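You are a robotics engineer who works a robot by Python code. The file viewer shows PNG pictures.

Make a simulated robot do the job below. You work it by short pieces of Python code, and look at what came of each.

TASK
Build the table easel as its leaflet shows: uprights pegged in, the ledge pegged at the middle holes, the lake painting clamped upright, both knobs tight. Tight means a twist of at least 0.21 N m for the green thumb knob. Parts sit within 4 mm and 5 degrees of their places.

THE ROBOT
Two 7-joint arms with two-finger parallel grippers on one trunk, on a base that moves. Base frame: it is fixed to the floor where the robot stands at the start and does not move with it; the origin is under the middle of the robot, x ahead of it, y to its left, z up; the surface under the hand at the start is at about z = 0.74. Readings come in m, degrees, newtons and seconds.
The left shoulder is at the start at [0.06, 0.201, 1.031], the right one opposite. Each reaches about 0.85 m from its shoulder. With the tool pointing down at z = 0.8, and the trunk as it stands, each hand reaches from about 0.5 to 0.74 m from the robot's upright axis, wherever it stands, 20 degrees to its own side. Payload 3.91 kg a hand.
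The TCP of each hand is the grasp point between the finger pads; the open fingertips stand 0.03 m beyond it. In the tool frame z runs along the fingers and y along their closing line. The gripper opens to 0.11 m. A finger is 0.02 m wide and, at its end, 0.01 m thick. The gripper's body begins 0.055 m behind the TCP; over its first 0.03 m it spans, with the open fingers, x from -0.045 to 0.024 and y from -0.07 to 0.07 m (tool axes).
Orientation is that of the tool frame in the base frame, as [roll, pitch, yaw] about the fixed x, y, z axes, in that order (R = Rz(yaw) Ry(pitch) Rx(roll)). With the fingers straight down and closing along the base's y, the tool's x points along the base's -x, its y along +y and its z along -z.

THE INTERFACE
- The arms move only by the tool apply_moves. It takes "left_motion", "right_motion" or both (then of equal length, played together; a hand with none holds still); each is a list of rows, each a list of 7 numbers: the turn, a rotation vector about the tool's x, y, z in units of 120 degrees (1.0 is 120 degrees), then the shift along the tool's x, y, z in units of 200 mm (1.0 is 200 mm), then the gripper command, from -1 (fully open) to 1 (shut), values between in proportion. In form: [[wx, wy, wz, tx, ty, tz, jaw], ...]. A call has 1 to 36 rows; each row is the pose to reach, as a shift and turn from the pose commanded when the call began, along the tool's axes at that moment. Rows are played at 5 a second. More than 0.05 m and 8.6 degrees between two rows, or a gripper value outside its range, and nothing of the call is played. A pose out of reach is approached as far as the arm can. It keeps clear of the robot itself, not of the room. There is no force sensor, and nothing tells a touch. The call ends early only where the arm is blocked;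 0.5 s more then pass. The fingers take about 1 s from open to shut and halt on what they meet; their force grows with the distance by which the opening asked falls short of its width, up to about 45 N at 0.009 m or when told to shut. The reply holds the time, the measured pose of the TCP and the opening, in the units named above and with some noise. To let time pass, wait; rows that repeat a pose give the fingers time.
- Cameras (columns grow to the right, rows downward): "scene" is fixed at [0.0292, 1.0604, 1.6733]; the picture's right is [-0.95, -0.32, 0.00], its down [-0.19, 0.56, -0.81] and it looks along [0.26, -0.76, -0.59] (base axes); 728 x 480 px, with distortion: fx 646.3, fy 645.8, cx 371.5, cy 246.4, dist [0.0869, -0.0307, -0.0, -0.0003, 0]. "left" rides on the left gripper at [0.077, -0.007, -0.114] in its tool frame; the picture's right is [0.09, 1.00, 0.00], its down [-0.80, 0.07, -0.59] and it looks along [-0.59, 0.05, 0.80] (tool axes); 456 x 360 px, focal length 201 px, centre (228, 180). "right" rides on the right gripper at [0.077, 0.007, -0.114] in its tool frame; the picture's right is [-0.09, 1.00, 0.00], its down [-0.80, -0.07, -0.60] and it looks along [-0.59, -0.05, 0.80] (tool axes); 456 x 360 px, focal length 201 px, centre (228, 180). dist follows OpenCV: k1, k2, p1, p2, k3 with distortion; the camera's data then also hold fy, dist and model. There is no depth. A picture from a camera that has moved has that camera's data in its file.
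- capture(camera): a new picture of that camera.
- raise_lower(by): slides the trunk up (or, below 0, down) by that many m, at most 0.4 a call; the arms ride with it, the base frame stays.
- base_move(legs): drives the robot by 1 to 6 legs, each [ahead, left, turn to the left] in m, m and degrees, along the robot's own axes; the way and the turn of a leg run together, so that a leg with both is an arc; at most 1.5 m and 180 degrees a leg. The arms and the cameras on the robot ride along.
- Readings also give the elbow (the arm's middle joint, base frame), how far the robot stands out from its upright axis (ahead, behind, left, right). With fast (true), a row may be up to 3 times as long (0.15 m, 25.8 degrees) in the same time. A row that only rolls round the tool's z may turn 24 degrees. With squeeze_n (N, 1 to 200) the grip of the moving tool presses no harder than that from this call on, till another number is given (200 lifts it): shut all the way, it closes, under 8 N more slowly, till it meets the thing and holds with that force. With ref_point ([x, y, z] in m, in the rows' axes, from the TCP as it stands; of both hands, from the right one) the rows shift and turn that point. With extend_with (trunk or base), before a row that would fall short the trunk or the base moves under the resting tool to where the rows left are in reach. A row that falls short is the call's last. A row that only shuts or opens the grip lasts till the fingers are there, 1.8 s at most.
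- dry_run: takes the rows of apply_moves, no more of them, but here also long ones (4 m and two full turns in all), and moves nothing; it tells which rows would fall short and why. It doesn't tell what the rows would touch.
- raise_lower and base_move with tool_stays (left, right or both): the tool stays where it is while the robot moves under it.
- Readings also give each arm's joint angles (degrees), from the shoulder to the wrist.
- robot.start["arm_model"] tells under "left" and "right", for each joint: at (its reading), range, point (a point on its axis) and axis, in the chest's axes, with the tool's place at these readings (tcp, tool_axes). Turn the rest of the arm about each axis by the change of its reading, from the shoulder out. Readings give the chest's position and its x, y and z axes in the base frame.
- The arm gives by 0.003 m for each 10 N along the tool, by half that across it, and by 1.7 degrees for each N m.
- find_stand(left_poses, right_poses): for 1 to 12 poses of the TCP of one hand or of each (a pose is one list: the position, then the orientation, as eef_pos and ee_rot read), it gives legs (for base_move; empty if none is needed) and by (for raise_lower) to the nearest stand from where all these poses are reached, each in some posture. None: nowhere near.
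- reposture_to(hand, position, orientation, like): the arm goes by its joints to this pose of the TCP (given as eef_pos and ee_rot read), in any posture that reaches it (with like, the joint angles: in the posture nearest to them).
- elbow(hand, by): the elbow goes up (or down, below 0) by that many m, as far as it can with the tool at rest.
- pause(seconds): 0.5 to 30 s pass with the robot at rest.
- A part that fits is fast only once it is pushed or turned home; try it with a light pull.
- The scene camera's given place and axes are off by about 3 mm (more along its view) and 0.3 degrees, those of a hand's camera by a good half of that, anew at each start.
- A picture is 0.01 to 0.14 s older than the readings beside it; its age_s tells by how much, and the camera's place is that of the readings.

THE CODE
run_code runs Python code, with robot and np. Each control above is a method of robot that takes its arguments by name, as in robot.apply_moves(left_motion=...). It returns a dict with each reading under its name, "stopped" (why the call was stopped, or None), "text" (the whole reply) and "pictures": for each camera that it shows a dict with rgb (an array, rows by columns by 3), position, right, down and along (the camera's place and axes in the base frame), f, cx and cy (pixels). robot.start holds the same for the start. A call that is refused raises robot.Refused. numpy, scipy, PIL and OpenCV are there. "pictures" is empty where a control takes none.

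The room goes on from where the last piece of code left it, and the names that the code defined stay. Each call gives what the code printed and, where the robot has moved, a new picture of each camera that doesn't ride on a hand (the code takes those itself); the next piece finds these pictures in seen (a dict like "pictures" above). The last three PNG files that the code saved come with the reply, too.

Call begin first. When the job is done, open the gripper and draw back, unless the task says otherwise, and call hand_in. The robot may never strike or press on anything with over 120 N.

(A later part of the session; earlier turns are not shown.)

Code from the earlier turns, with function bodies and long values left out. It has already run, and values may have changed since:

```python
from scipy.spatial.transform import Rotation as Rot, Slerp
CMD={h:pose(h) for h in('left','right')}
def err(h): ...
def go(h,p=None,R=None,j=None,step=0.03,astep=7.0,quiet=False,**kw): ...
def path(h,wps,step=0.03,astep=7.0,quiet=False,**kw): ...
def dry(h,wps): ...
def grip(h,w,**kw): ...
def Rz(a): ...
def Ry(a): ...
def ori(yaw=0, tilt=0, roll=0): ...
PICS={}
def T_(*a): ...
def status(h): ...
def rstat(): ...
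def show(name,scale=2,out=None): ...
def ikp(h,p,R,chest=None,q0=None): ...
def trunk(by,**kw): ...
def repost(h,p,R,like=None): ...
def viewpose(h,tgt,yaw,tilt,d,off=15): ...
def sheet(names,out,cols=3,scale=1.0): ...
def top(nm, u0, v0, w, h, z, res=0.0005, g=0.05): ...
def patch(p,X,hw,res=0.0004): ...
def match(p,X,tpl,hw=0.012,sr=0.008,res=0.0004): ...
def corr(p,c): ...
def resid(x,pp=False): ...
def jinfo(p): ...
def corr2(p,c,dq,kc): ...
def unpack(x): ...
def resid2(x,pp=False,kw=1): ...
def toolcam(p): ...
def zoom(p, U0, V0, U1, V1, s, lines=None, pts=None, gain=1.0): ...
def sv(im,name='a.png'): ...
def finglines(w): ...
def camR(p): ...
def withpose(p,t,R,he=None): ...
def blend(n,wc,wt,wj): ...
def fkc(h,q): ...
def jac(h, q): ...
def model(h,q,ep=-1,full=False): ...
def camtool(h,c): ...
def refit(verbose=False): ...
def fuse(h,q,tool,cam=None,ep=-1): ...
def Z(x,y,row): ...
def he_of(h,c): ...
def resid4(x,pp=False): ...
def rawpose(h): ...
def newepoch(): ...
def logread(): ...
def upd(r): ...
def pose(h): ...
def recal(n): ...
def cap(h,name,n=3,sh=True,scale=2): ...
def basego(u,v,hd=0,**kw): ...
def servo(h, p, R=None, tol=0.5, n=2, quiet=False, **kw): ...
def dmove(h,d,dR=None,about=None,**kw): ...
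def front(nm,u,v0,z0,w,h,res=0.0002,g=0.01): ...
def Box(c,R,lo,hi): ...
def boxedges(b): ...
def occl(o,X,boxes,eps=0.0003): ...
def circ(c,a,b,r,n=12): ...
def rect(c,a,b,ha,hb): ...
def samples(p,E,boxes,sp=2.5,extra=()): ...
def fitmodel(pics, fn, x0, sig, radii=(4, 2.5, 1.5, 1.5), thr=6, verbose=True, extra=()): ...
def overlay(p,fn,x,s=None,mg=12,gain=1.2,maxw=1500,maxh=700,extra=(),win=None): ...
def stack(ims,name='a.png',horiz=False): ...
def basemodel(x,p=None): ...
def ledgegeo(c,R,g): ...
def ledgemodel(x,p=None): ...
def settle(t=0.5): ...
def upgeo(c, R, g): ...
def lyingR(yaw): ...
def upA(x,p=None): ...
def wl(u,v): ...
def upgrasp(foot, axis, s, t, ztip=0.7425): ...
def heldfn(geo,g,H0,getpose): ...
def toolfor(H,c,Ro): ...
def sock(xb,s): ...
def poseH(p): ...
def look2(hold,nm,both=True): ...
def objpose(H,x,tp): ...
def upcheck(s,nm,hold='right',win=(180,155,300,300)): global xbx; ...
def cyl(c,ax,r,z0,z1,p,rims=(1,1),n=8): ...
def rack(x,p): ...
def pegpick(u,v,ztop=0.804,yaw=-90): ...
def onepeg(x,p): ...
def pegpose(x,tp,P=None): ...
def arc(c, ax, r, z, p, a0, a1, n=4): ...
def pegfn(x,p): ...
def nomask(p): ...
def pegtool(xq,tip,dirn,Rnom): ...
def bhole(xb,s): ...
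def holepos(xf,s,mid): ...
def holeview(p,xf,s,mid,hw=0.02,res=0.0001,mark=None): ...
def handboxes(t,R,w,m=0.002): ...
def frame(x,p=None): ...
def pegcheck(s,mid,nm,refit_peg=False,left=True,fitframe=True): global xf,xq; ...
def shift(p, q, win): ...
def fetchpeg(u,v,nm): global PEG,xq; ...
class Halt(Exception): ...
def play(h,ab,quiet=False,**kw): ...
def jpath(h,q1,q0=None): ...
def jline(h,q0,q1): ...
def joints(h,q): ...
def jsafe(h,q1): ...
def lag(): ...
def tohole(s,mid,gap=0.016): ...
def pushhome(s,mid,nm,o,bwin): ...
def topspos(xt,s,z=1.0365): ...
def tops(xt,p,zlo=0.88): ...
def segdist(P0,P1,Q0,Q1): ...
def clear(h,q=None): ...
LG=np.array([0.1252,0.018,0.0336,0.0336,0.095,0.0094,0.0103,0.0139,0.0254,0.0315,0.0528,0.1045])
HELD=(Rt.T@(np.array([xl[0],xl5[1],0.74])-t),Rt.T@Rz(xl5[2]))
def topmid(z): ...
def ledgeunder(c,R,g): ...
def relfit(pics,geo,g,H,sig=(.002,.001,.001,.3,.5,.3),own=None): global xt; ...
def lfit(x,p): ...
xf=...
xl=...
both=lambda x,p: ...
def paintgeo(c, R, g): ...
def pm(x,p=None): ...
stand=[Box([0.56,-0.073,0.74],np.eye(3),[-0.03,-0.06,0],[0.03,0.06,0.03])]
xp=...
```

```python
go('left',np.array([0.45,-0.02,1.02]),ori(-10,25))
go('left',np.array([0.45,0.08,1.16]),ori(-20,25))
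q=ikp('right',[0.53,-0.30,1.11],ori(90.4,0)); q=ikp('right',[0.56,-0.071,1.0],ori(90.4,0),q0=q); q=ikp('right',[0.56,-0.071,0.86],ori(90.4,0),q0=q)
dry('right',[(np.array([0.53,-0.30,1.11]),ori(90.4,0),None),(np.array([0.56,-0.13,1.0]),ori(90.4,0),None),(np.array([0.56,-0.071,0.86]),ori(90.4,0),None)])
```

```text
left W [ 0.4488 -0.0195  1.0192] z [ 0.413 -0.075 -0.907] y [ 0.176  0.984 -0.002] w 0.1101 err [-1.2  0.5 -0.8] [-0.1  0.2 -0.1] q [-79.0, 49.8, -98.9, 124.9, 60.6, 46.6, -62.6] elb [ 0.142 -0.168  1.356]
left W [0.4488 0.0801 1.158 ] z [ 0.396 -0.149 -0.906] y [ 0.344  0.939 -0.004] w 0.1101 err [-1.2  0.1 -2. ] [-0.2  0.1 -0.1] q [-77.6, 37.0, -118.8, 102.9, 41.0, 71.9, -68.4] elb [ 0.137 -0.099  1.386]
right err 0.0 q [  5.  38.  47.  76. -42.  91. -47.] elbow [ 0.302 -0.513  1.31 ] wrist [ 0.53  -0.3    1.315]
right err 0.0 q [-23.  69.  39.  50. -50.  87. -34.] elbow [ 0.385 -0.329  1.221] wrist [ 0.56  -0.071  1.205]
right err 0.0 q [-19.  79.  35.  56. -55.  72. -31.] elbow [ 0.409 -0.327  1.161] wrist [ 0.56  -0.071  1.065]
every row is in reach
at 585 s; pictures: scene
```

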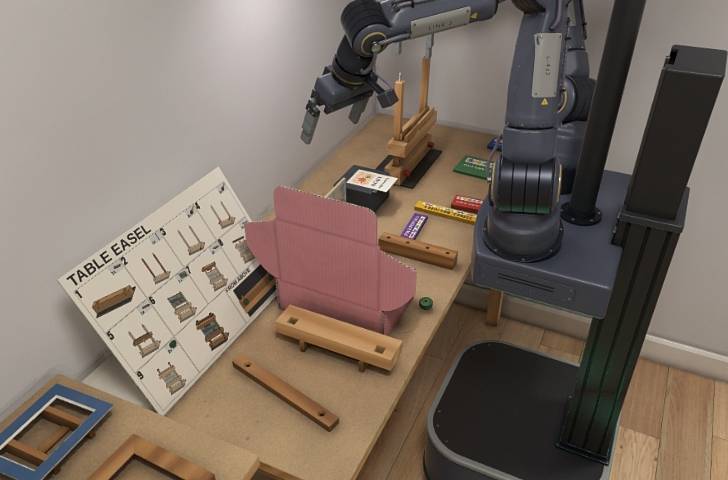

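```python
grip('right',0.045)
path('right',[(np.array([0.52,-0.40,1.125]),ori(90.4,0),None),(np.array([0.53,-0.28,1.11]),ori(90.4,0),None),(np.array([0.561,-0.13,0.96]),ori(90.4,0),None)]); print(clear('right'))
settle(); cap('right','p3')
go('right',np.array([0.561,-0.071,0.925]),ori(90.4,0)); settle(); cap('right','p4'); print(clear('right'))
```

```text
right W [ 0.5195 -0.4935  1.1095] z [-0.007  0.002 -1.   ] y [-1.    -0.004  0.007] w 0.0455 err [-0.9 -2.6 -0.7] [ 0.   0.3 -0.2] q [32.0, 26.1, 48.5, 79.6, -38.5, 88.9, -72.9] elb [ 0.219 -0.586  1.322]
right W [ 0.5583 -0.1302  0.9574] z [-0.007  0.002 -1.   ] y [-1.    -0.005  0.007] w 0.0455 err [-2.7 -0.2 -2.6] [ 0.1  0.4 -0.1] q [-13.3, 65.3, 39.6, 65.2, -52.3, 79.4, -32.5] elb [ 0.394 -0.388  1.222]
[np.float64(0.2), np.float64(0.308)]
right W [ 0.5595 -0.0725  0.9224] z [-0.006 -0.001 -1.   ] y [-1.    -0.005  0.006] w 0.0455 err [-1.5 -1.5 -2.6] [-0.   0.3 -0.1] q [-20.2, 74.0, 37.4, 55.6, -53.0, 78.7, -31.5] elb [ 0.4   -0.338  1.19 ]
[np.float64(0.202), np.float64(0.335)]
at 593 s; pictures: scene, p3.png, p4.png
```

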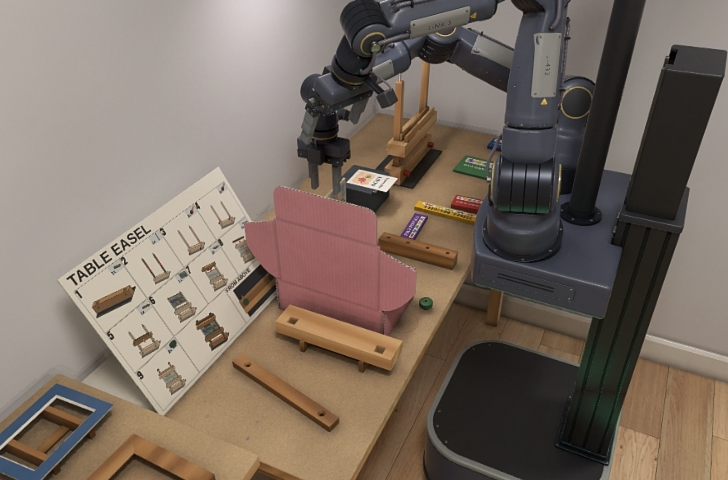

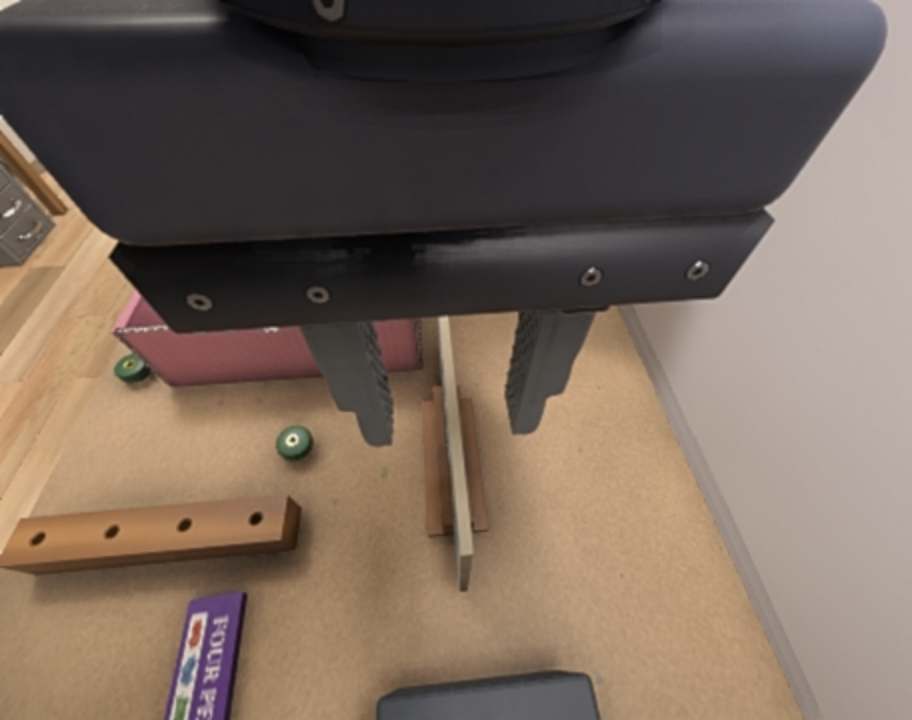

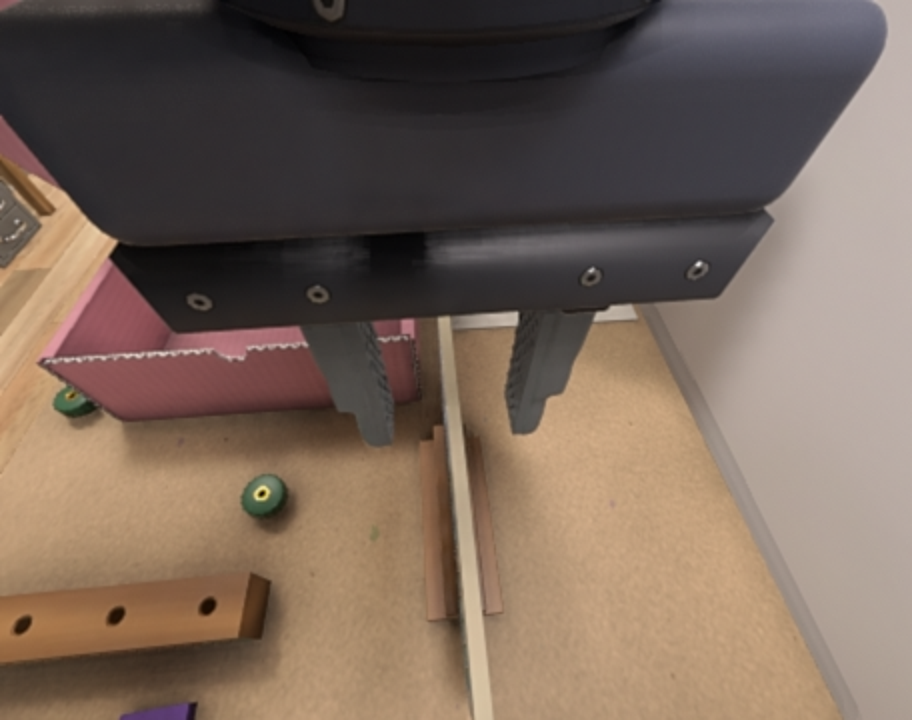

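```python
x0=xp.copy(); x0[0]+=0.003; x0[7]=0.006
def pmtop(x,p=None):
    E,B=pm(x)
    if p is not None and p['cam']=='right':  # only top face and near end
        E=[e for e in E if max(e[0][2],e[1][2])>0.8]
    return E,B
xp2=fitmodel(['p3','p4'],pmtop,x0,[.003,.002,0,1,1,0,0,.001],radii=(3,2,1.2),extra=stand); print(xp2)
stack([overlay(n,pmtop,xp2,maxw=500,maxh=1000,extra=stand) for n in('p3','p4')],'a.png',True)
```

```text
fit n/med [(83, 0.19), (82, 0.15)]
[ 0.5621 -0.0708  0.7465  0.3294 -0.4937  0.2004  0.1268  0.0065]
at 593 s; pictures: a.png
```

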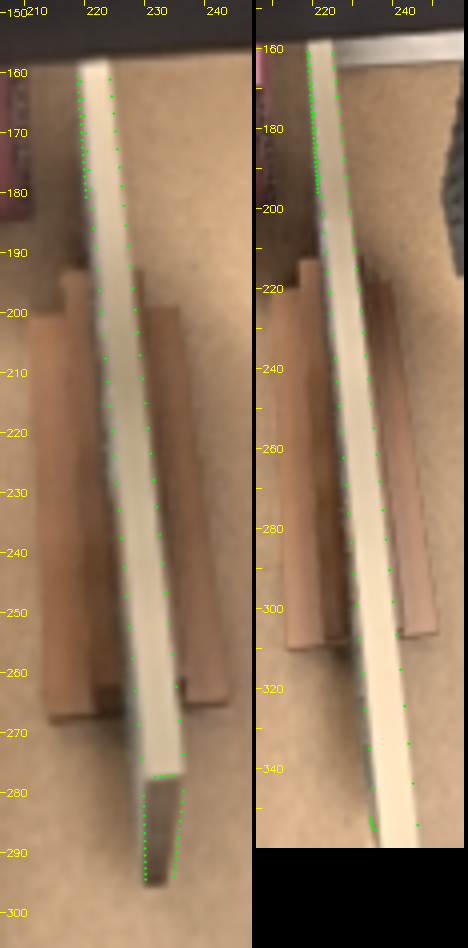

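```python
Rg=ori(90.33,0)
grip('right',0.03)
servo('right',[0.561,-0.0708,0.91],Rg)
servo('right',[0.561,-0.0708,0.868],Rg,step=0.012)
grip('right',0.0,squeeze_n=20)
settle(); status('right'); a=look2('right','p5',both=False); show('p5o')
```

```text
right W [ 0.5591 -0.0722  0.9224] z [-0.003 -0.007 -1.   ] y [-1.    -0.005  0.004] w 0.0303 err [-1.9 -1.2 -2.6] [-0.4  0.2 -0.1] q [-20.5, 74.1, 37.2, 55.4, -53.1, 78.9, -31.3] elb [ 0.399 -0.332  1.191]
right W [ 0.5618 -0.0706  0.9107] z [ 0.     0.004 -1.   ] y [-1.    -0.005 -0.   ] w 0.0303 err [-0.4 -0.9 -1.8] [-0.1  0.3 -0.3] q [-19.5, 75.5, 38.5, 55.5, -55.0, 77.8, -30.9] elb [ 0.405 -0.335  1.182]
right W [ 0.5623 -0.0703  0.8687] z [ 0.003 -0.005 -1.   ] y [-1.    -0.004 -0.003] w 0.0303 err [-0.8 -1.  -1.2] [-0.2  0.1  0.1] q [-19.1, 79.0, 36.2, 55.8, -56.2, 73.8, -30.3] elb [ 0.411 -0.326  1.164]
right W [ 0.5619 -0.0706  0.8688] z [ 0.004 -0.006 -1.   ] y [-1.    -0.003 -0.004] w 0.0058 err [-1.2 -1.3 -1.2] [-0.2  0.   0. ] q [-19.1, 78.9, 36.1, 56.0, -56.2, 73.7, -30.1] elb [ 0.408 -0.332  1.165]
right W [ 0.562 -0.07   0.869] z [ 0.006 -0.004 -1.   ] y [-1.    -0.004 -0.006] w 0.0058 err [-1.2 -0.7 -0.9] [-0.1 -0.   0.1] q [-19.1, 78.8, 36.1, 56.1, -56.2, 73.6, -30.1] elb [ 0.408 -0.332  1.165]
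at 600 s; pictures: scene, p5o.png
```

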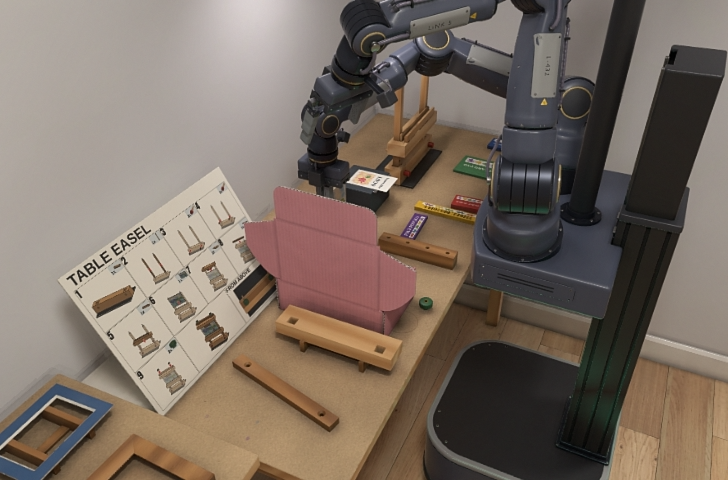

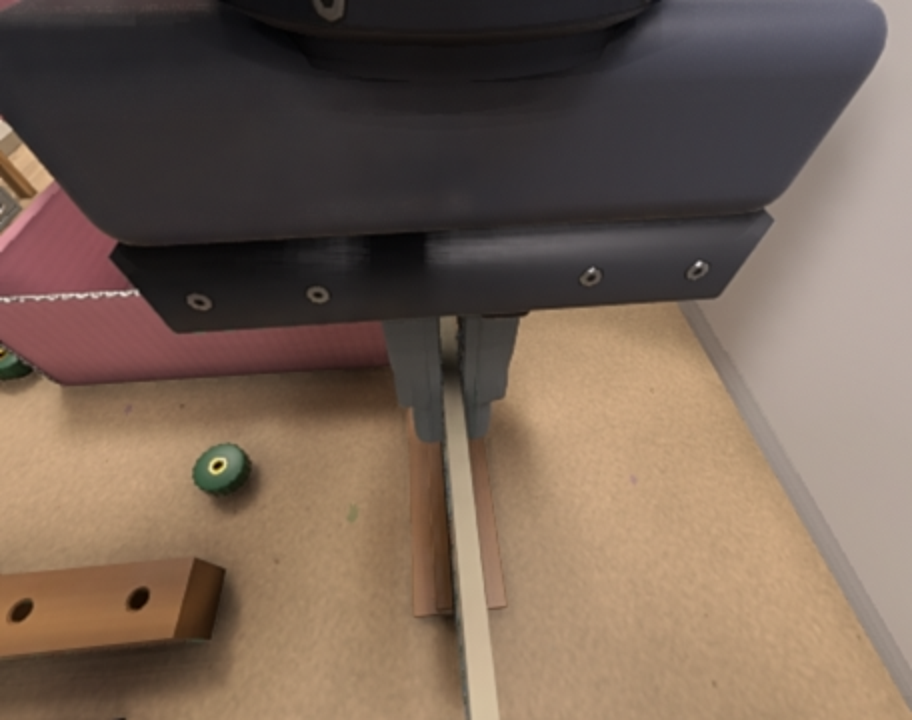

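```python
HELD_L=HELD
t,R=pose('right'); PG=np.array([0.2004,0.1268,0.0063])
Ro=R@ori(90,0).T   # painting square in the fingers
c=np.array([t[0],-0.0708,0.7465]); h=R.T@(c-t); h[1]=0
HELD=(h,R.T@Rot.from_rotvec([0,0,0]).as_matrix()@Rz(0.33)); 
# keep the roll about the closing line as it stood (level), the rest follows the pads
ex=-np.array([0,1.,0]); ez=HELD[1][:,2]-ex*(ex@HELD[1][:,2]); ez/=np.linalg.norm(ez); HELD=(h,np.array([ex,np.cross(ez,ex),ez]).T); print(HELD)
dmove('right',[0,0,0.012],step=0.004); cap('right','p6',sh=False)
dmove('right',[0,0,0.045],step=0.008); settle(); cap('right','p7')
```

```text
(array([-0.    ,  0.    ,  0.1222]), array([[-0.   , -1.   ,  0.005],
       [-1.   ,  0.   ,  0.   ],
       [-0.   , -0.005, -1.   ]]))
right W [ 0.5622 -0.0712  0.8797] z [ 0.001 -0.006 -1.   ] y [-1.    -0.003 -0.001] w 0.0058 err [-0.9 -1.9 -2.2] [-0.2  0.2  0. ] q [-19.3, 77.9, 36.4, 55.8, -55.5, 74.9, -30.5] elb [ 0.409 -0.328  1.171]
right W [ 0.5623 -0.0689  0.9251] z [ 0.004 -0.005 -1.   ] y [-1.    -0.002 -0.004] w 0.0058 err [-0.8  0.4 -1.8] [-0.2  0.  -0. ] q [-21.0, 74.4, 37.3, 54.1, -53.3, 79.3, -31.6] elb [ 0.4   -0.33   1.189]
at 603 s; pictures: scene, p7.png
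```

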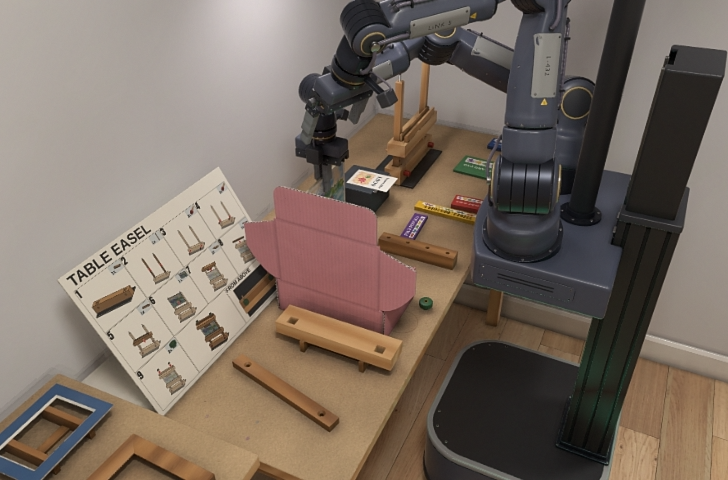

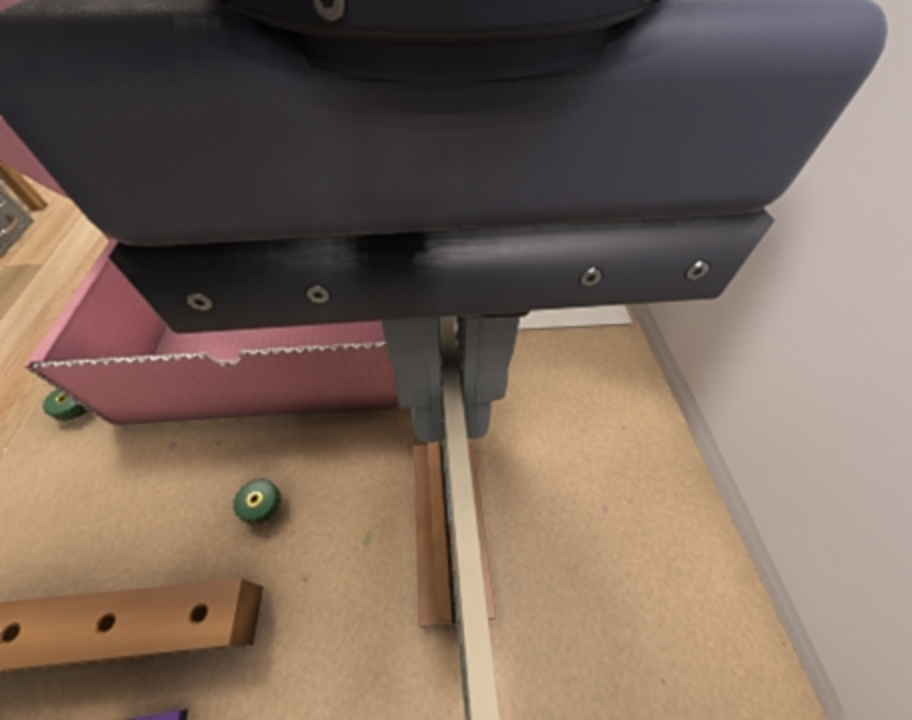

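```python
Rg=CMD['right'][1]
path('right',[(np.array([0.55,-0.085,0.99]),Rg,None),(np.array([0.465,-0.24,1.045]),Rg,None),(np.array([0.465,-0.38,1.045]),Rg,None)],step=0.02); print(clear('right'))
go('right',np.array([0.47,-0.5175,1.045]),Rg,step=0.02); print(clear('right'))
q=ikp('left',[0.47,-0.15,1.1],ori(-60,35)); q=ikp('left',[0.50,-0.29,0.95],ori(-88,55),q0=q)
```

```text
right W [ 0.4642 -0.3819  1.0437] z [ 0.004 -0.005 -1.   ] y [-1.    -0.003 -0.004] w 0.0058 err [-0.8 -1.9 -1.3] [-0.1  0.   0. ] q [24.7, 25.3, 50.0, 101.7, -39.4, 74.8, -51.2] elb [ 0.225 -0.57   1.331]
[np.float64(0.205), np.float64(0.305)]
right W [ 0.4699 -0.518   1.0426] z [ 0.005 -0.004 -1.   ] y [-1.    -0.002 -0.005] w 0.0058 err [-0.1 -0.5 -2.4] [-0.1 -0.  -0. ] q [44.5, 19.9, 48.8, 97.5, -36.9, 73.5, -75.4] elb [ 0.175 -0.592  1.337]
[np.float64(0.22), np.float64(0.222)]
left err 0.0 q [-81.  40. -88. 109.  59.  63. -90.] elbow [ 0.129 -0.116  1.383] wrist [ 0.411 -0.048  1.268]
left err 0.0 q [ -53.   65.  -55.  101.   98.   75. -134.] elbow [ 0.279 -0.184  1.285] wrist [ 0.494 -0.122  1.068]
at 610 s; pictures: scene
```

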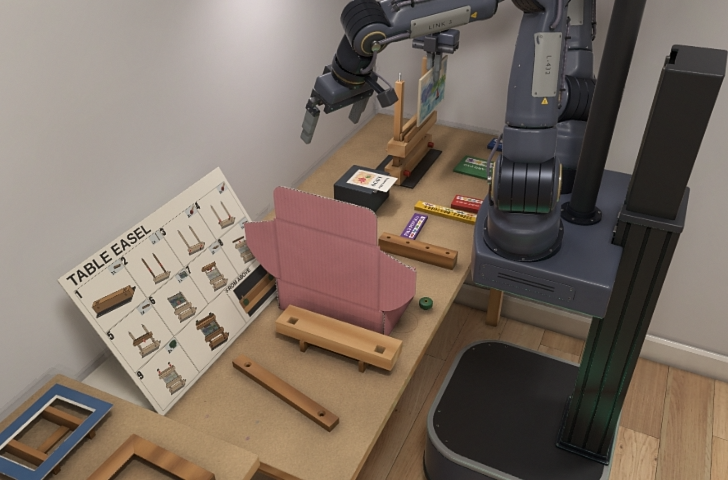

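```python
GR=np.array([xl[0],xl[1],xl[2]+0.0336])-Rz(0.55)[:,0]*0.0197; print(GR)
pt,Rt=toolfor(HELD,GR+[0,0,0.035],Rz(0.55)); 
go('right',pt+[-0.004,0,0.005],Rt,step=0.012); servo('right',pt,Rt)
path('left',[(np.array([0.45,-0.04,1.14]),ori(-45,30),None),(np.array([0.45,-0.2,1.04]),ori(-65,45),None),(np.array([0.42,-0.34,0.97]),ori(-60,55),None)]); settle()
a1,b1=look2('right','p8'); show('p8x')
path('left',[(np.array([0.46,-0.30,0.95]),ori(-76,55),None),(np.array([0.508,-0.31,0.94]),ori(-89,55),None)]); settle()
a2,b2=look2('right','p9'); show('p9x'); show('p9o')
```

```text
[ 0.5089 -0.518   0.871 ]
right W [ 0.5041 -0.5201  1.0326] z [ 0.003 -0.004 -1.   ] y [-1.    -0.013 -0.003] w 0.0058 err [-0.7 -2.7 -0.7] [ 0.  -0.1  0.2] q [41.1, 27.1, 48.6, 91.1, -41.7, 76.2, -73.8] elb [ 0.211 -0.607  1.313]
right W [ 0.5086 -0.5161  1.0285] z [-0.003 -0.005 -1.   ] y [-1.    -0.007  0.003] w 0.0058 err [ 0.3 -1.3 -0.4] [-0.1  0.3 -0.2] q [39.8, 28.4, 48.0, 90.4, -42.4, 76.4, -72.7] elb [ 0.218 -0.609  1.311]
left W [ 0.4195 -0.3401  0.9685] z [ 0.409 -0.71  -0.574] y [ 0.866  0.499 -0.   ] w 0.1101 err [-0.5 -0.1 -1.5] [-0.   0.  -0.1] q [-78.3, 55.1, -49.6, 124.2, 132.2, 45.3, -134.5] elb [ 0.152 -0.193  1.342]
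left W [ 0.5094 -0.3139  0.9397] z [ 0.007 -0.818 -0.575] y [ 1.     0.01  -0.003] w 0.1101 err [ 1.4 -3.9 -0.3] [ 0.1  0.2 -0.4] q [-50.5, 64.7, -49.2, 96.4, 95.6, 70.7, -132.6] elb [ 0.292 -0.178  1.283]
at 619 s; pictures: scene, p8x.png, p9x.png, p9o.png
```

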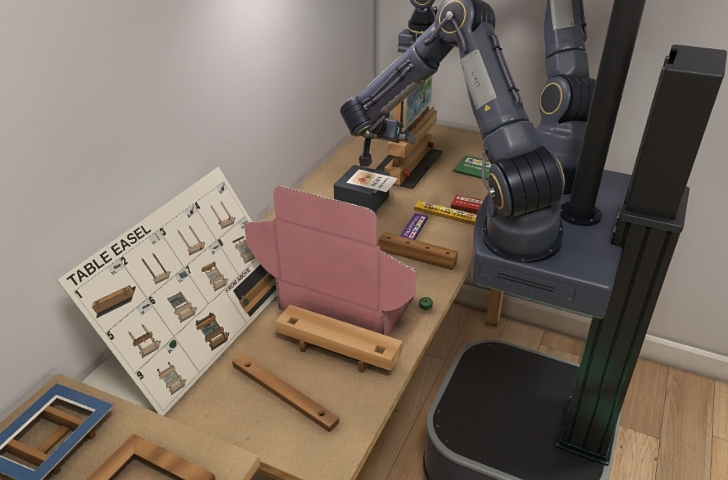

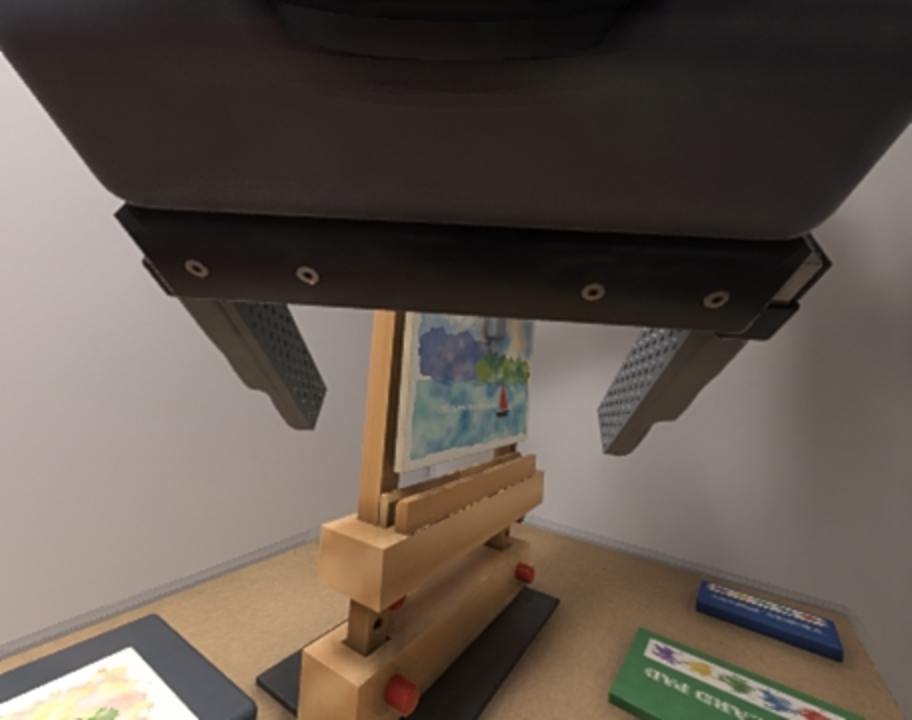

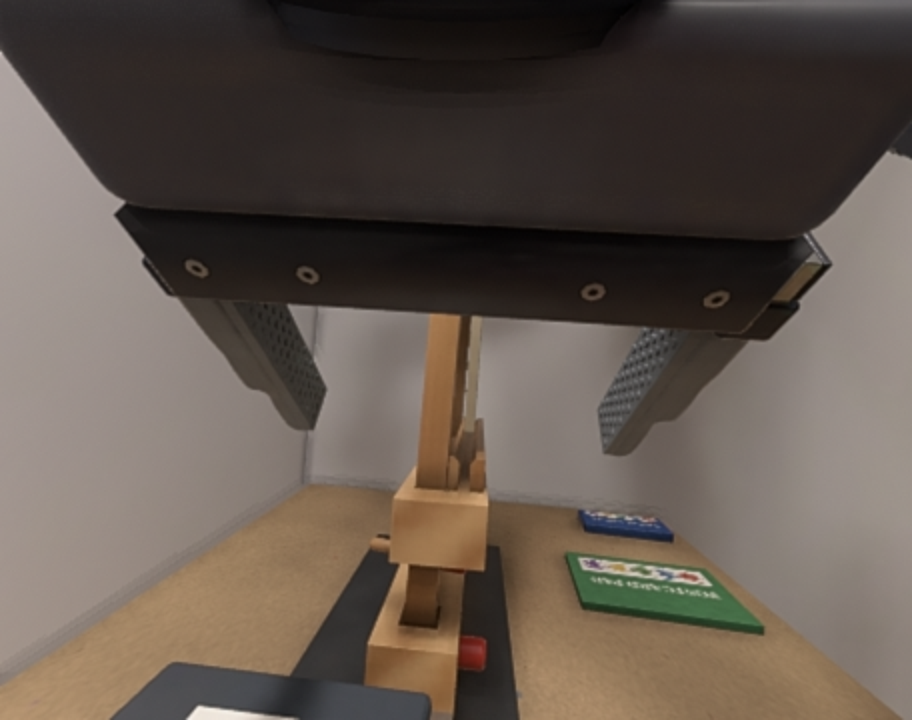

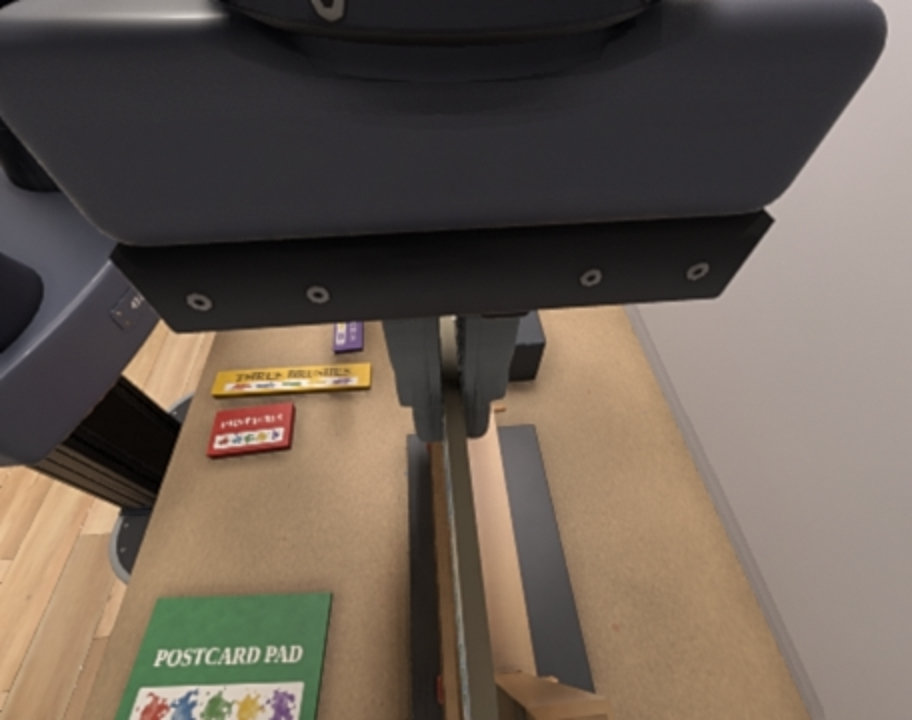

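```python
def prel(pics,own=(),sh=True):
    global xl2
    fn=heldfn(paintgeo,PG,HELD,poseH); pb=fn(np.zeros(6),pics[0])[1]
    up=frame(xf)[1]
    xl2=fitmodel(pics,lfit,xl,[.002,.002,.002,.4,.4,.4],radii=(3,2,1.2),extra=up+pb)
    lb=lfit(xl2,None)[1]
    x=fitmodel(pics+list(own),fn,np.zeros(6),[.003,.001,.002,.3,.7,.3],radii=(2.5,1.5,1.2),extra=up+lb)
    c,Ro=objpose(HELD,x,pics[-1]['hp']); Rl=Rot.from_rotvec(np.radians(xl2[3:6])).as_matrix()
    g=xl2[:3]+Rl@np.array([-0.0197,0,0.0336]); print('ledge',xl2,'slip',x)
    print('painting-groove mm',(Rl.T@(c-g)*1000).round(1),'deg',np.degrees(Rot.from_matrix(Rl.T@Ro).as_rotvec()).round(2))
    both=lambda y,p:(fn(x,p)[0]+lfit(xl2,p)[0],pb+lb+up)
    if sh: stack([overlay(p,both,None,maxw=900,maxh=1000,mg=6) for p in pics],'a.png',True)
    return x
x=prel([b1,b2],[a2])
```

```text
fit n/med [(270, 0.38), (147, 0.24)]
fit n/med [(102, 0.27), (65, 0.36), (55, 0.33)]
ledge [ 0.5277 -0.5178  0.837   0.0078  0.9648  0.515 ] slip [-0.0012 -0.0003 -0.0004  0.0986 -0.1919  0.0445]
painting-groove mm [-0.9  2.2 35.5] deg [ 0.15 -0.9  -0.14]
at 619 s; pictures: a.png
```

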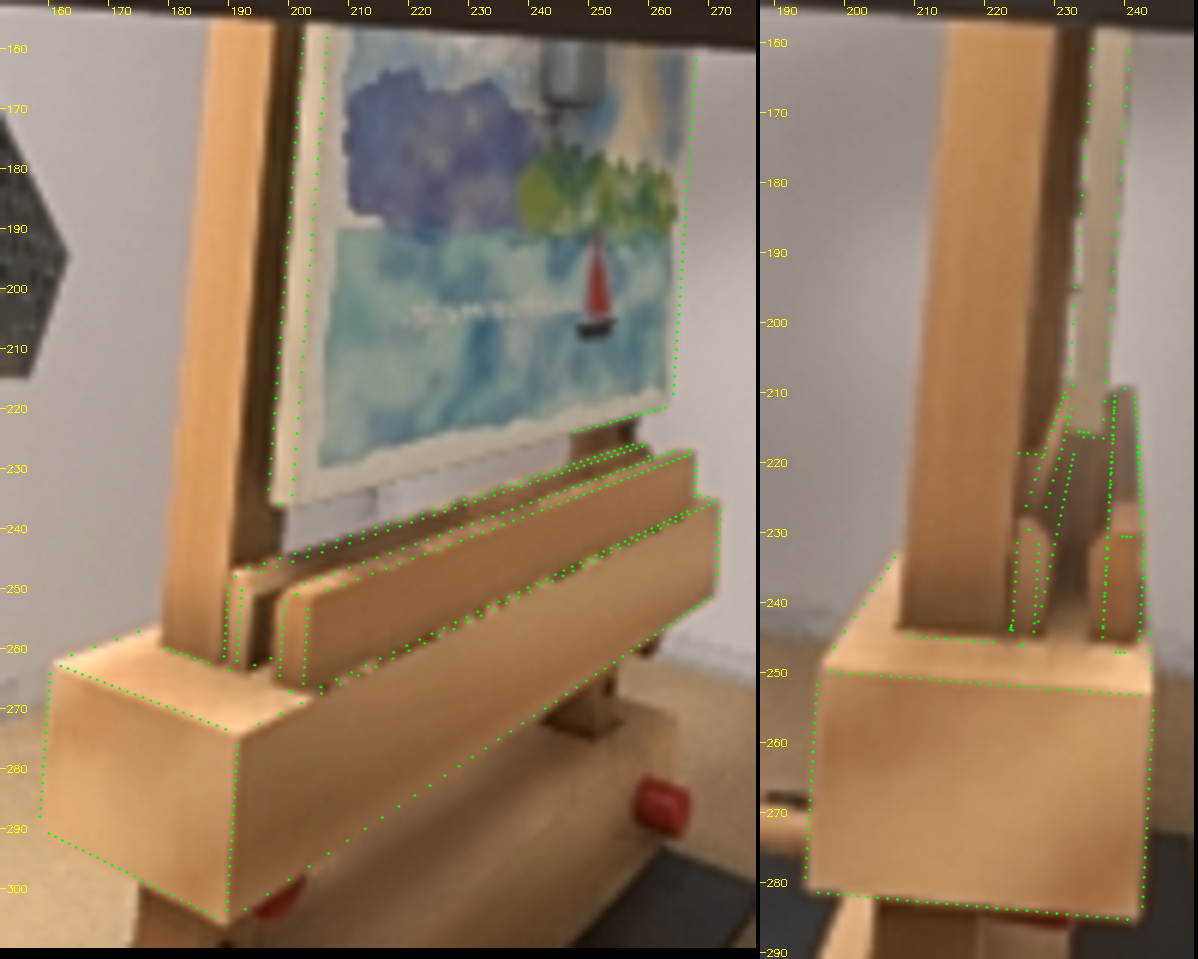

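```python
dmove('right',[0.0003,-0.002,-0.011],step=0.004)
settle(); a2,b2=look2('right','p10'); x=prel([b2],[a2],sh=False); im0=zoom(b2,205,180,255,260,8,gain=1.2)
for i in range(4):
    dmove('right',[0.0,0,-0.004],step=0.002)
    e=err('right')[0]
    if e[2]>1.2: print('resist'); break
settle(); a2,b2=look2('right','p11'); x=prel([b2],[a2],sh=False); stack([im0,zoom(b2,205,180,255,260,8,gain=1.2)],'a.png',True)
```

```text
right W [ 0.508  -0.5177  1.0178] z [-0.003 -0.006 -1.   ] y [-1.    -0.007  0.004] w 0.0058 err [-0.6 -0.8 -0. ] [-0.1  0.3 -0.1] q [40.1, 29.0, 47.4, 91.5, -43.1, 74.9, -72.4] elb [ 0.223 -0.609  1.307]
fit n/med [(146, 0.21)]
fit n/med [(71, 0.32), (61, 0.26)]
ledge [ 0.5286 -0.5169  0.8377 -0.0448  0.7146  0.9096] slip [-0.0196 -0.0002  0.0007 -0.0149 -2.5036  0.033 ]
painting-groove mm [-1.6 18.5 23.1] deg [ 2.5  -0.52 -0.51]
right W [ 0.5085 -0.5175  1.013 ] z [-0.003 -0.006 -1.   ] y [-1.    -0.007  0.003] w 0.0058 err [-0.1 -0.6 -0.8] [-0.2  0.3 -0.2] q [40.0, 29.3, 47.1, 91.8, -43.4, 74.3, -72.1] elb [ 0.222 -0.606  1.304]
right W [ 0.5091 -0.5175  1.0091] z [-0.002 -0.005 -1.   ] y [-1.    -0.007  0.002] w 0.0058 err [ 0.5 -0.6 -0.7] [-0.1  0.3 -0.2] q [40.0, 29.7, 46.8, 92.0, -43.7, 73.7, -72.0] elb [ 0.225 -0.61   1.303]
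right W [ 0.5083 -0.5179  1.0046] z [-0.002 -0.005 -1.   ] y [-1.    -0.006  0.002] w 0.0058 err [-0.3 -1.  -1.2] [-0.1  0.3 -0.2] q [40.2, 29.9, 46.6, 92.5, -43.9, 73.1, -71.8] elb [ 0.225 -0.609  1.305]
right W [ 0.5075 -0.5184  1.0023] z [-0.002 -0.005 -1.   ] y [-1.    -0.007  0.002] w 0.0058 err [-1.1 -1.5  0.5] [-0.1  0.3 -0.2] q [40.3, 30.0, 46.5, 92.8, -44.1, 72.7, -71.8] elb [ 0.224 -0.61   1.3  ]
fit n/med [(137, 0.24)]
fit n/med [(82, 0.29), (52, 0.18)]
ledge [ 0.5285 -0.5168  0.8381 -0.0253 -0.3119  1.0065] slip [-0.0241 -0.     -0.0088  0.4422  1.376   0.1055]
painting-groove mm [-0.7 21.8 17.1] deg [-1.37  0.01 -0.69]
at 624 s; pictures: scene, a.png
```

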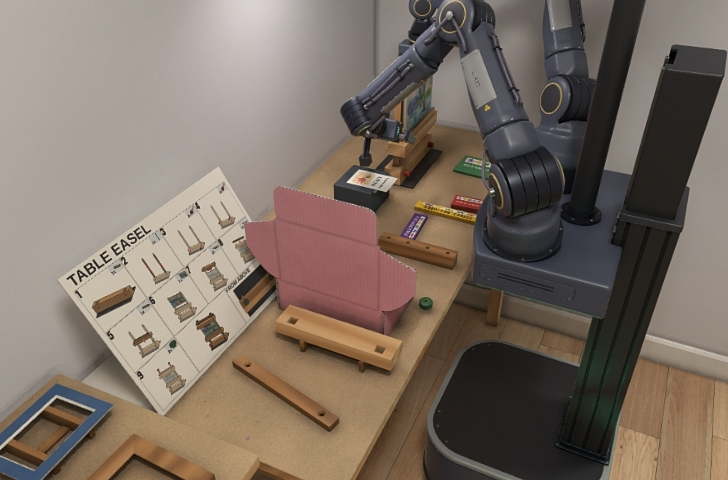

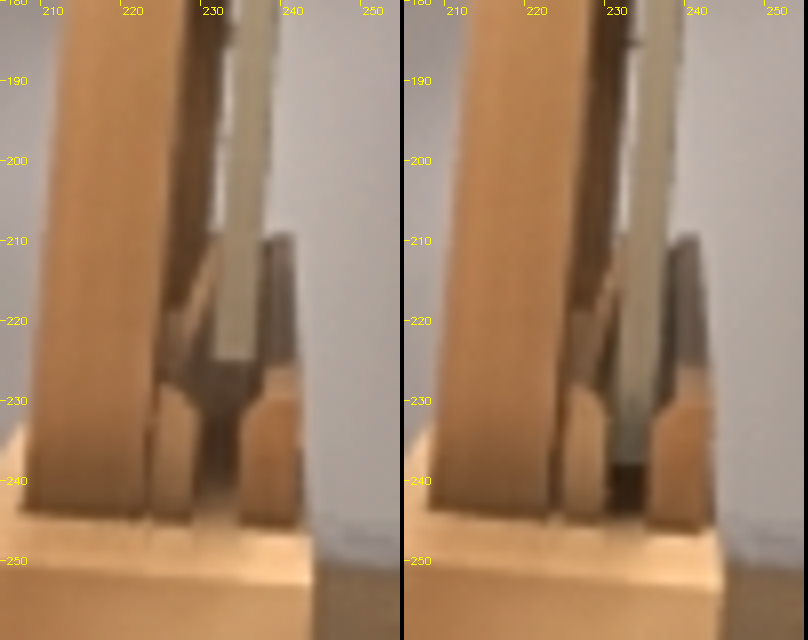

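```python
dmove('right',[0.0005,0,-0.004],step=0.002)
for i in range(5):
    dmove('right',[0.0,0,-0.002],step=0.002)
    e=err('right')[0]
    if e[2]>1.2: print('resist'); break
settle(); a2,b2=look2('right','p12'); print(err('right')); sv(zoom(b2,205,180,255,260,8,gain=1.4),'a.png')
```

```text
right W [ 0.5084 -0.5181  0.9976] z [-0.001 -0.006 -1.   ] y [-1.    -0.007  0.001] w 0.0058 err [-0.7 -1.2 -0.2] [-0.1  0.2 -0.1] q [40.2, 30.4, 46.2, 93.1, -44.5, 72.1, -71.5] elb [ 0.225 -0.608  1.3  ]
right W [ 0.5086 -0.5178  0.9958] z [-0.003 -0.006 -1.   ] y [-1.    -0.007  0.003] w 0.0058 err [-0.5 -0.9  0. ] [-0.1  0.3 -0.2] q [40.1, 30.6, 46.0, 93.1, -44.6, 72.0, -71.4] elb [ 0.227 -0.611  1.3  ]
right W [ 0.508  -0.5185  0.9941] z [-0.003 -0.005 -1.   ] y [-1.    -0.006  0.003] w 0.0058 err [-1.1 -1.6  0.3] [-0.1  0.3 -0.2] q [40.2, 30.7, 45.9, 93.3, -44.7, 71.7, -71.3] elb [ 0.227 -0.611  1.3  ]
right W [ 0.5084 -0.5172  0.9937] z [-0.004 -0.006 -1.   ] y [-1.    -0.007  0.004] w 0.0058 err [-0.7 -0.3  1.9] [-0.2  0.3 -0.2] q [40.0, 30.8, 45.8, 93.3, -44.8, 71.7, -71.2] elb [ 0.227 -0.613  1.298]
resist
(array([-0.6071, -0.4963,  1.6976]), array([-0.1568,  0.327 , -0.1449]))
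at 628 s; pictures: scene, a.png
```

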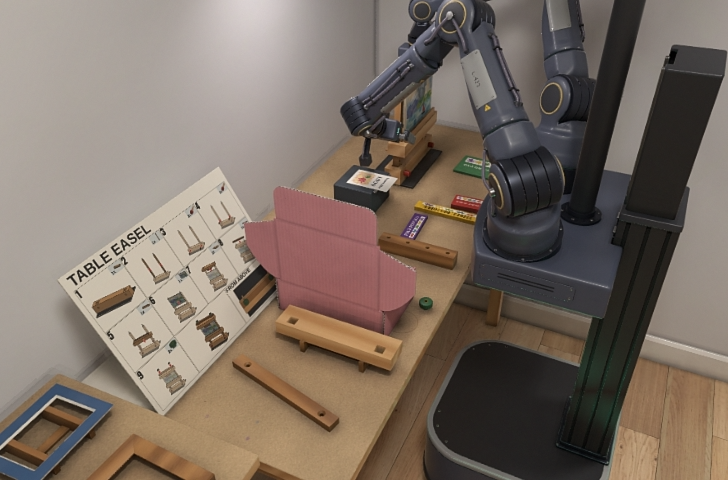

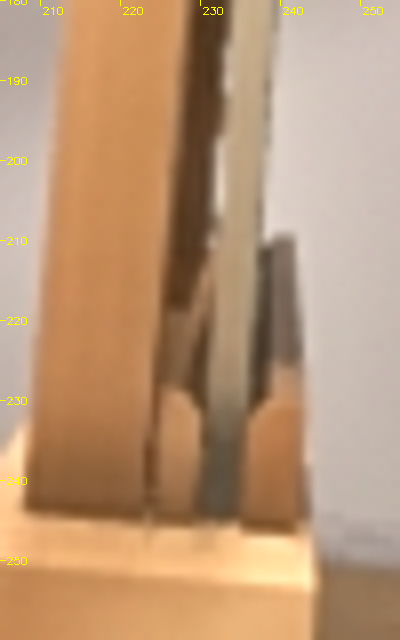

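```python
dmove('right',[0,0,0.0015],step=0.002)
settle(); a2,b2=look2('right','p12')
path('left',[(np.array([0.46,-0.31,0.95]),ori(-76,55),None),(np.array([0.41,-0.37,0.96]),ori(-54,60),None)]); settle()
a1,b1=look2('right','p13'); show('p13x')
x=prel([b1,b2],[a1])
```

```text
right W [ 0.5082 -0.5172  0.9939] z [-0.002 -0.006 -1.   ] y [-1.    -0.007  0.002] w 0.0058 err [-0.9 -0.3  0.6] [-0.2  0.3 -0.2] q [40.1, 30.7, 45.9, 93.4, -44.8, 71.6, -71.2] elb [ 0.227 -0.613  1.298]
left W [ 0.4098 -0.3732  0.9597] z [ 0.51  -0.699 -0.501] y [0.809 0.588 0.003] w 0.1101 err [-0.2 -3.2 -0.3] [ 0.2 -0.1  0. ] q [-83.8, 60.8, -45.6, 124.1, 153.8, 44.7, -140.6] elb [ 0.128 -0.222  1.318]
fit n/med [(256, 0.32), (121, 0.23)]
fit n/med [(110, 0.22), (93, 0.27), (54, 0.33)]
ledge [ 0.5273 -0.5184  0.8372  0.034  -0.0468  0.5059] slip [ 0.0003 -0.0001 -0.0007  0.1299  0.2918 -0.0707]
painting-groove mm [0.5 0.1 1.4] deg [-0.37  0.03  0.05]
at 631 s; pictures: scene, p13x.png, a.png
```

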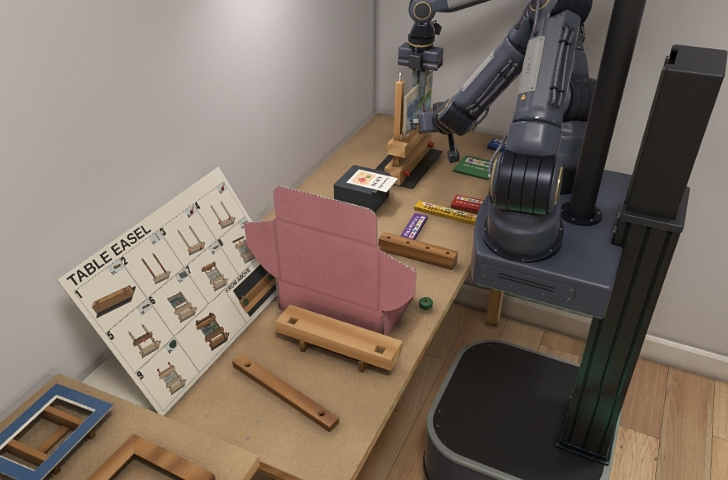

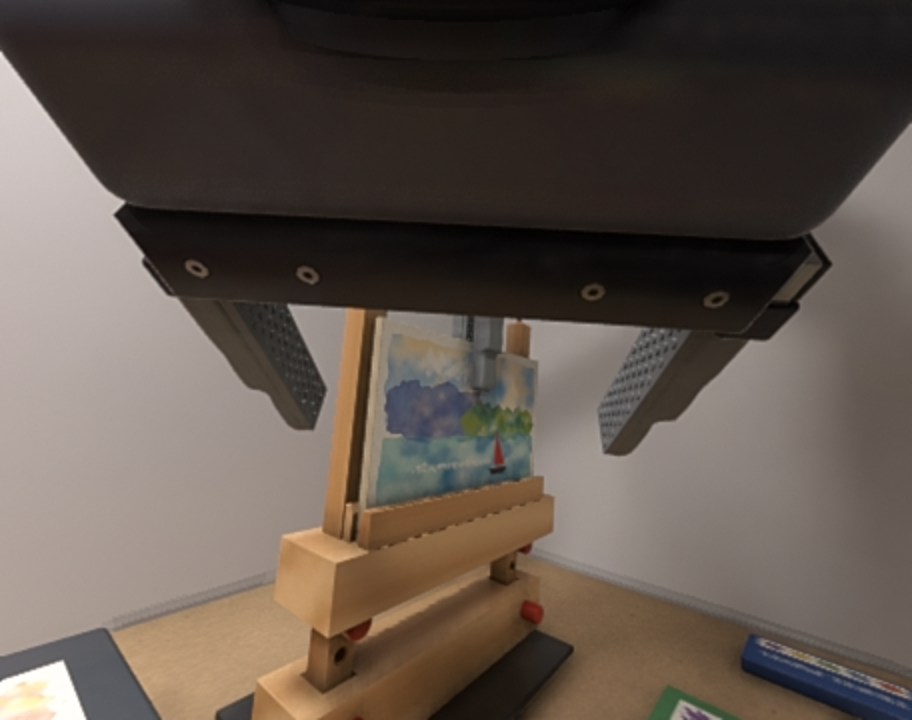

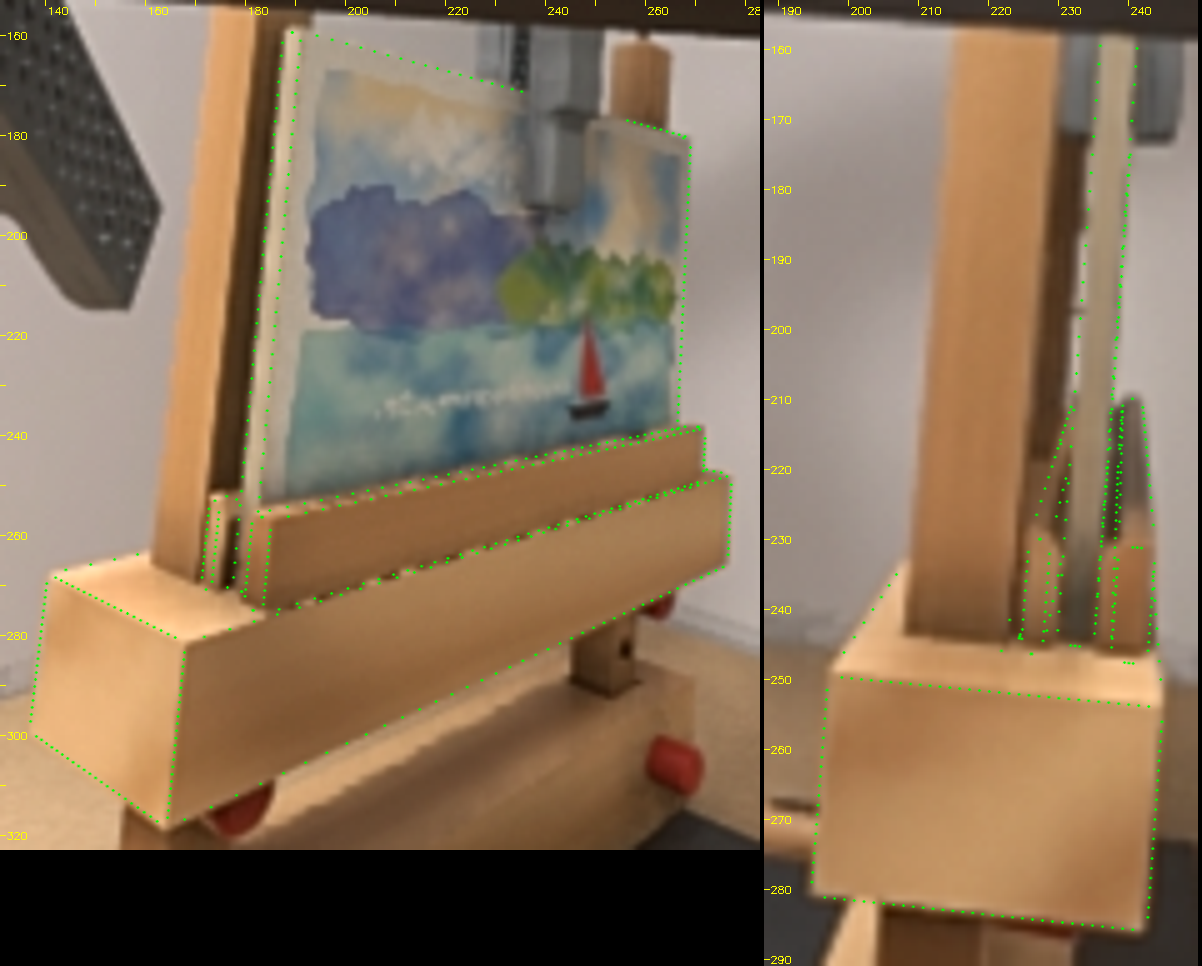

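```python
grip('right',0.012); grip('right',0.035); settle()
cap('left','p14',sh=False)
dmove('right',[0,0,0.05],step=0.012); dmove('right',[0,0,0.07],step=0.025); settle()
cap('left','p15'); cap('right','p16')
```

```text
right W [ 0.5087 -0.5176  0.9936] z [ 0.001 -0.003 -1.   ] y [-1.    -0.007 -0.001] w 0.0119 err [-0.5 -0.7  0.3] [-0.   0.1 -0.1] q [40.2, 30.7, 45.9, 93.4, -44.7, 71.3, -71.3] elb [ 0.226 -0.611  1.301]
right W [ 0.5092 -0.5172  0.9934] z [ 0.  0. -1.] y [-1.    -0.007 -0.   ] w 0.035 err [ 0.1 -0.3  0.1] [ 0.2  0.1 -0.2] q [40.2, 30.9, 45.9, 93.2, -44.6, 71.4, -71.4] elb [ 0.229 -0.611  1.296]
right W [ 0.5091 -0.5173  1.0428] z [ 0.001 -0.    -1.   ] y [-1.    -0.006 -0.001] w 0.035 err [ 0.  -0.4 -0.6] [ 0.2  0.1 -0.2] q [39.1, 27.0, 47.5, 89.0, -40.7, 77.8, -74.0] elb [ 0.214 -0.602  1.313]
right W [ 0.5078 -0.5161  1.1134] z [ 0.001 -0.    -1.   ] y [-1.    -0.006 -0.001] w 0.035 err [-1.3  0.8  0.1] [ 0.2  0.1 -0.2] q [36.2, 23.2, 48.8, 80.9, -37.0, 88.1, -76.8] elb [ 0.205 -0.589  1.329]
at 637 s; pictures: scene, p15.png, p16.png
```

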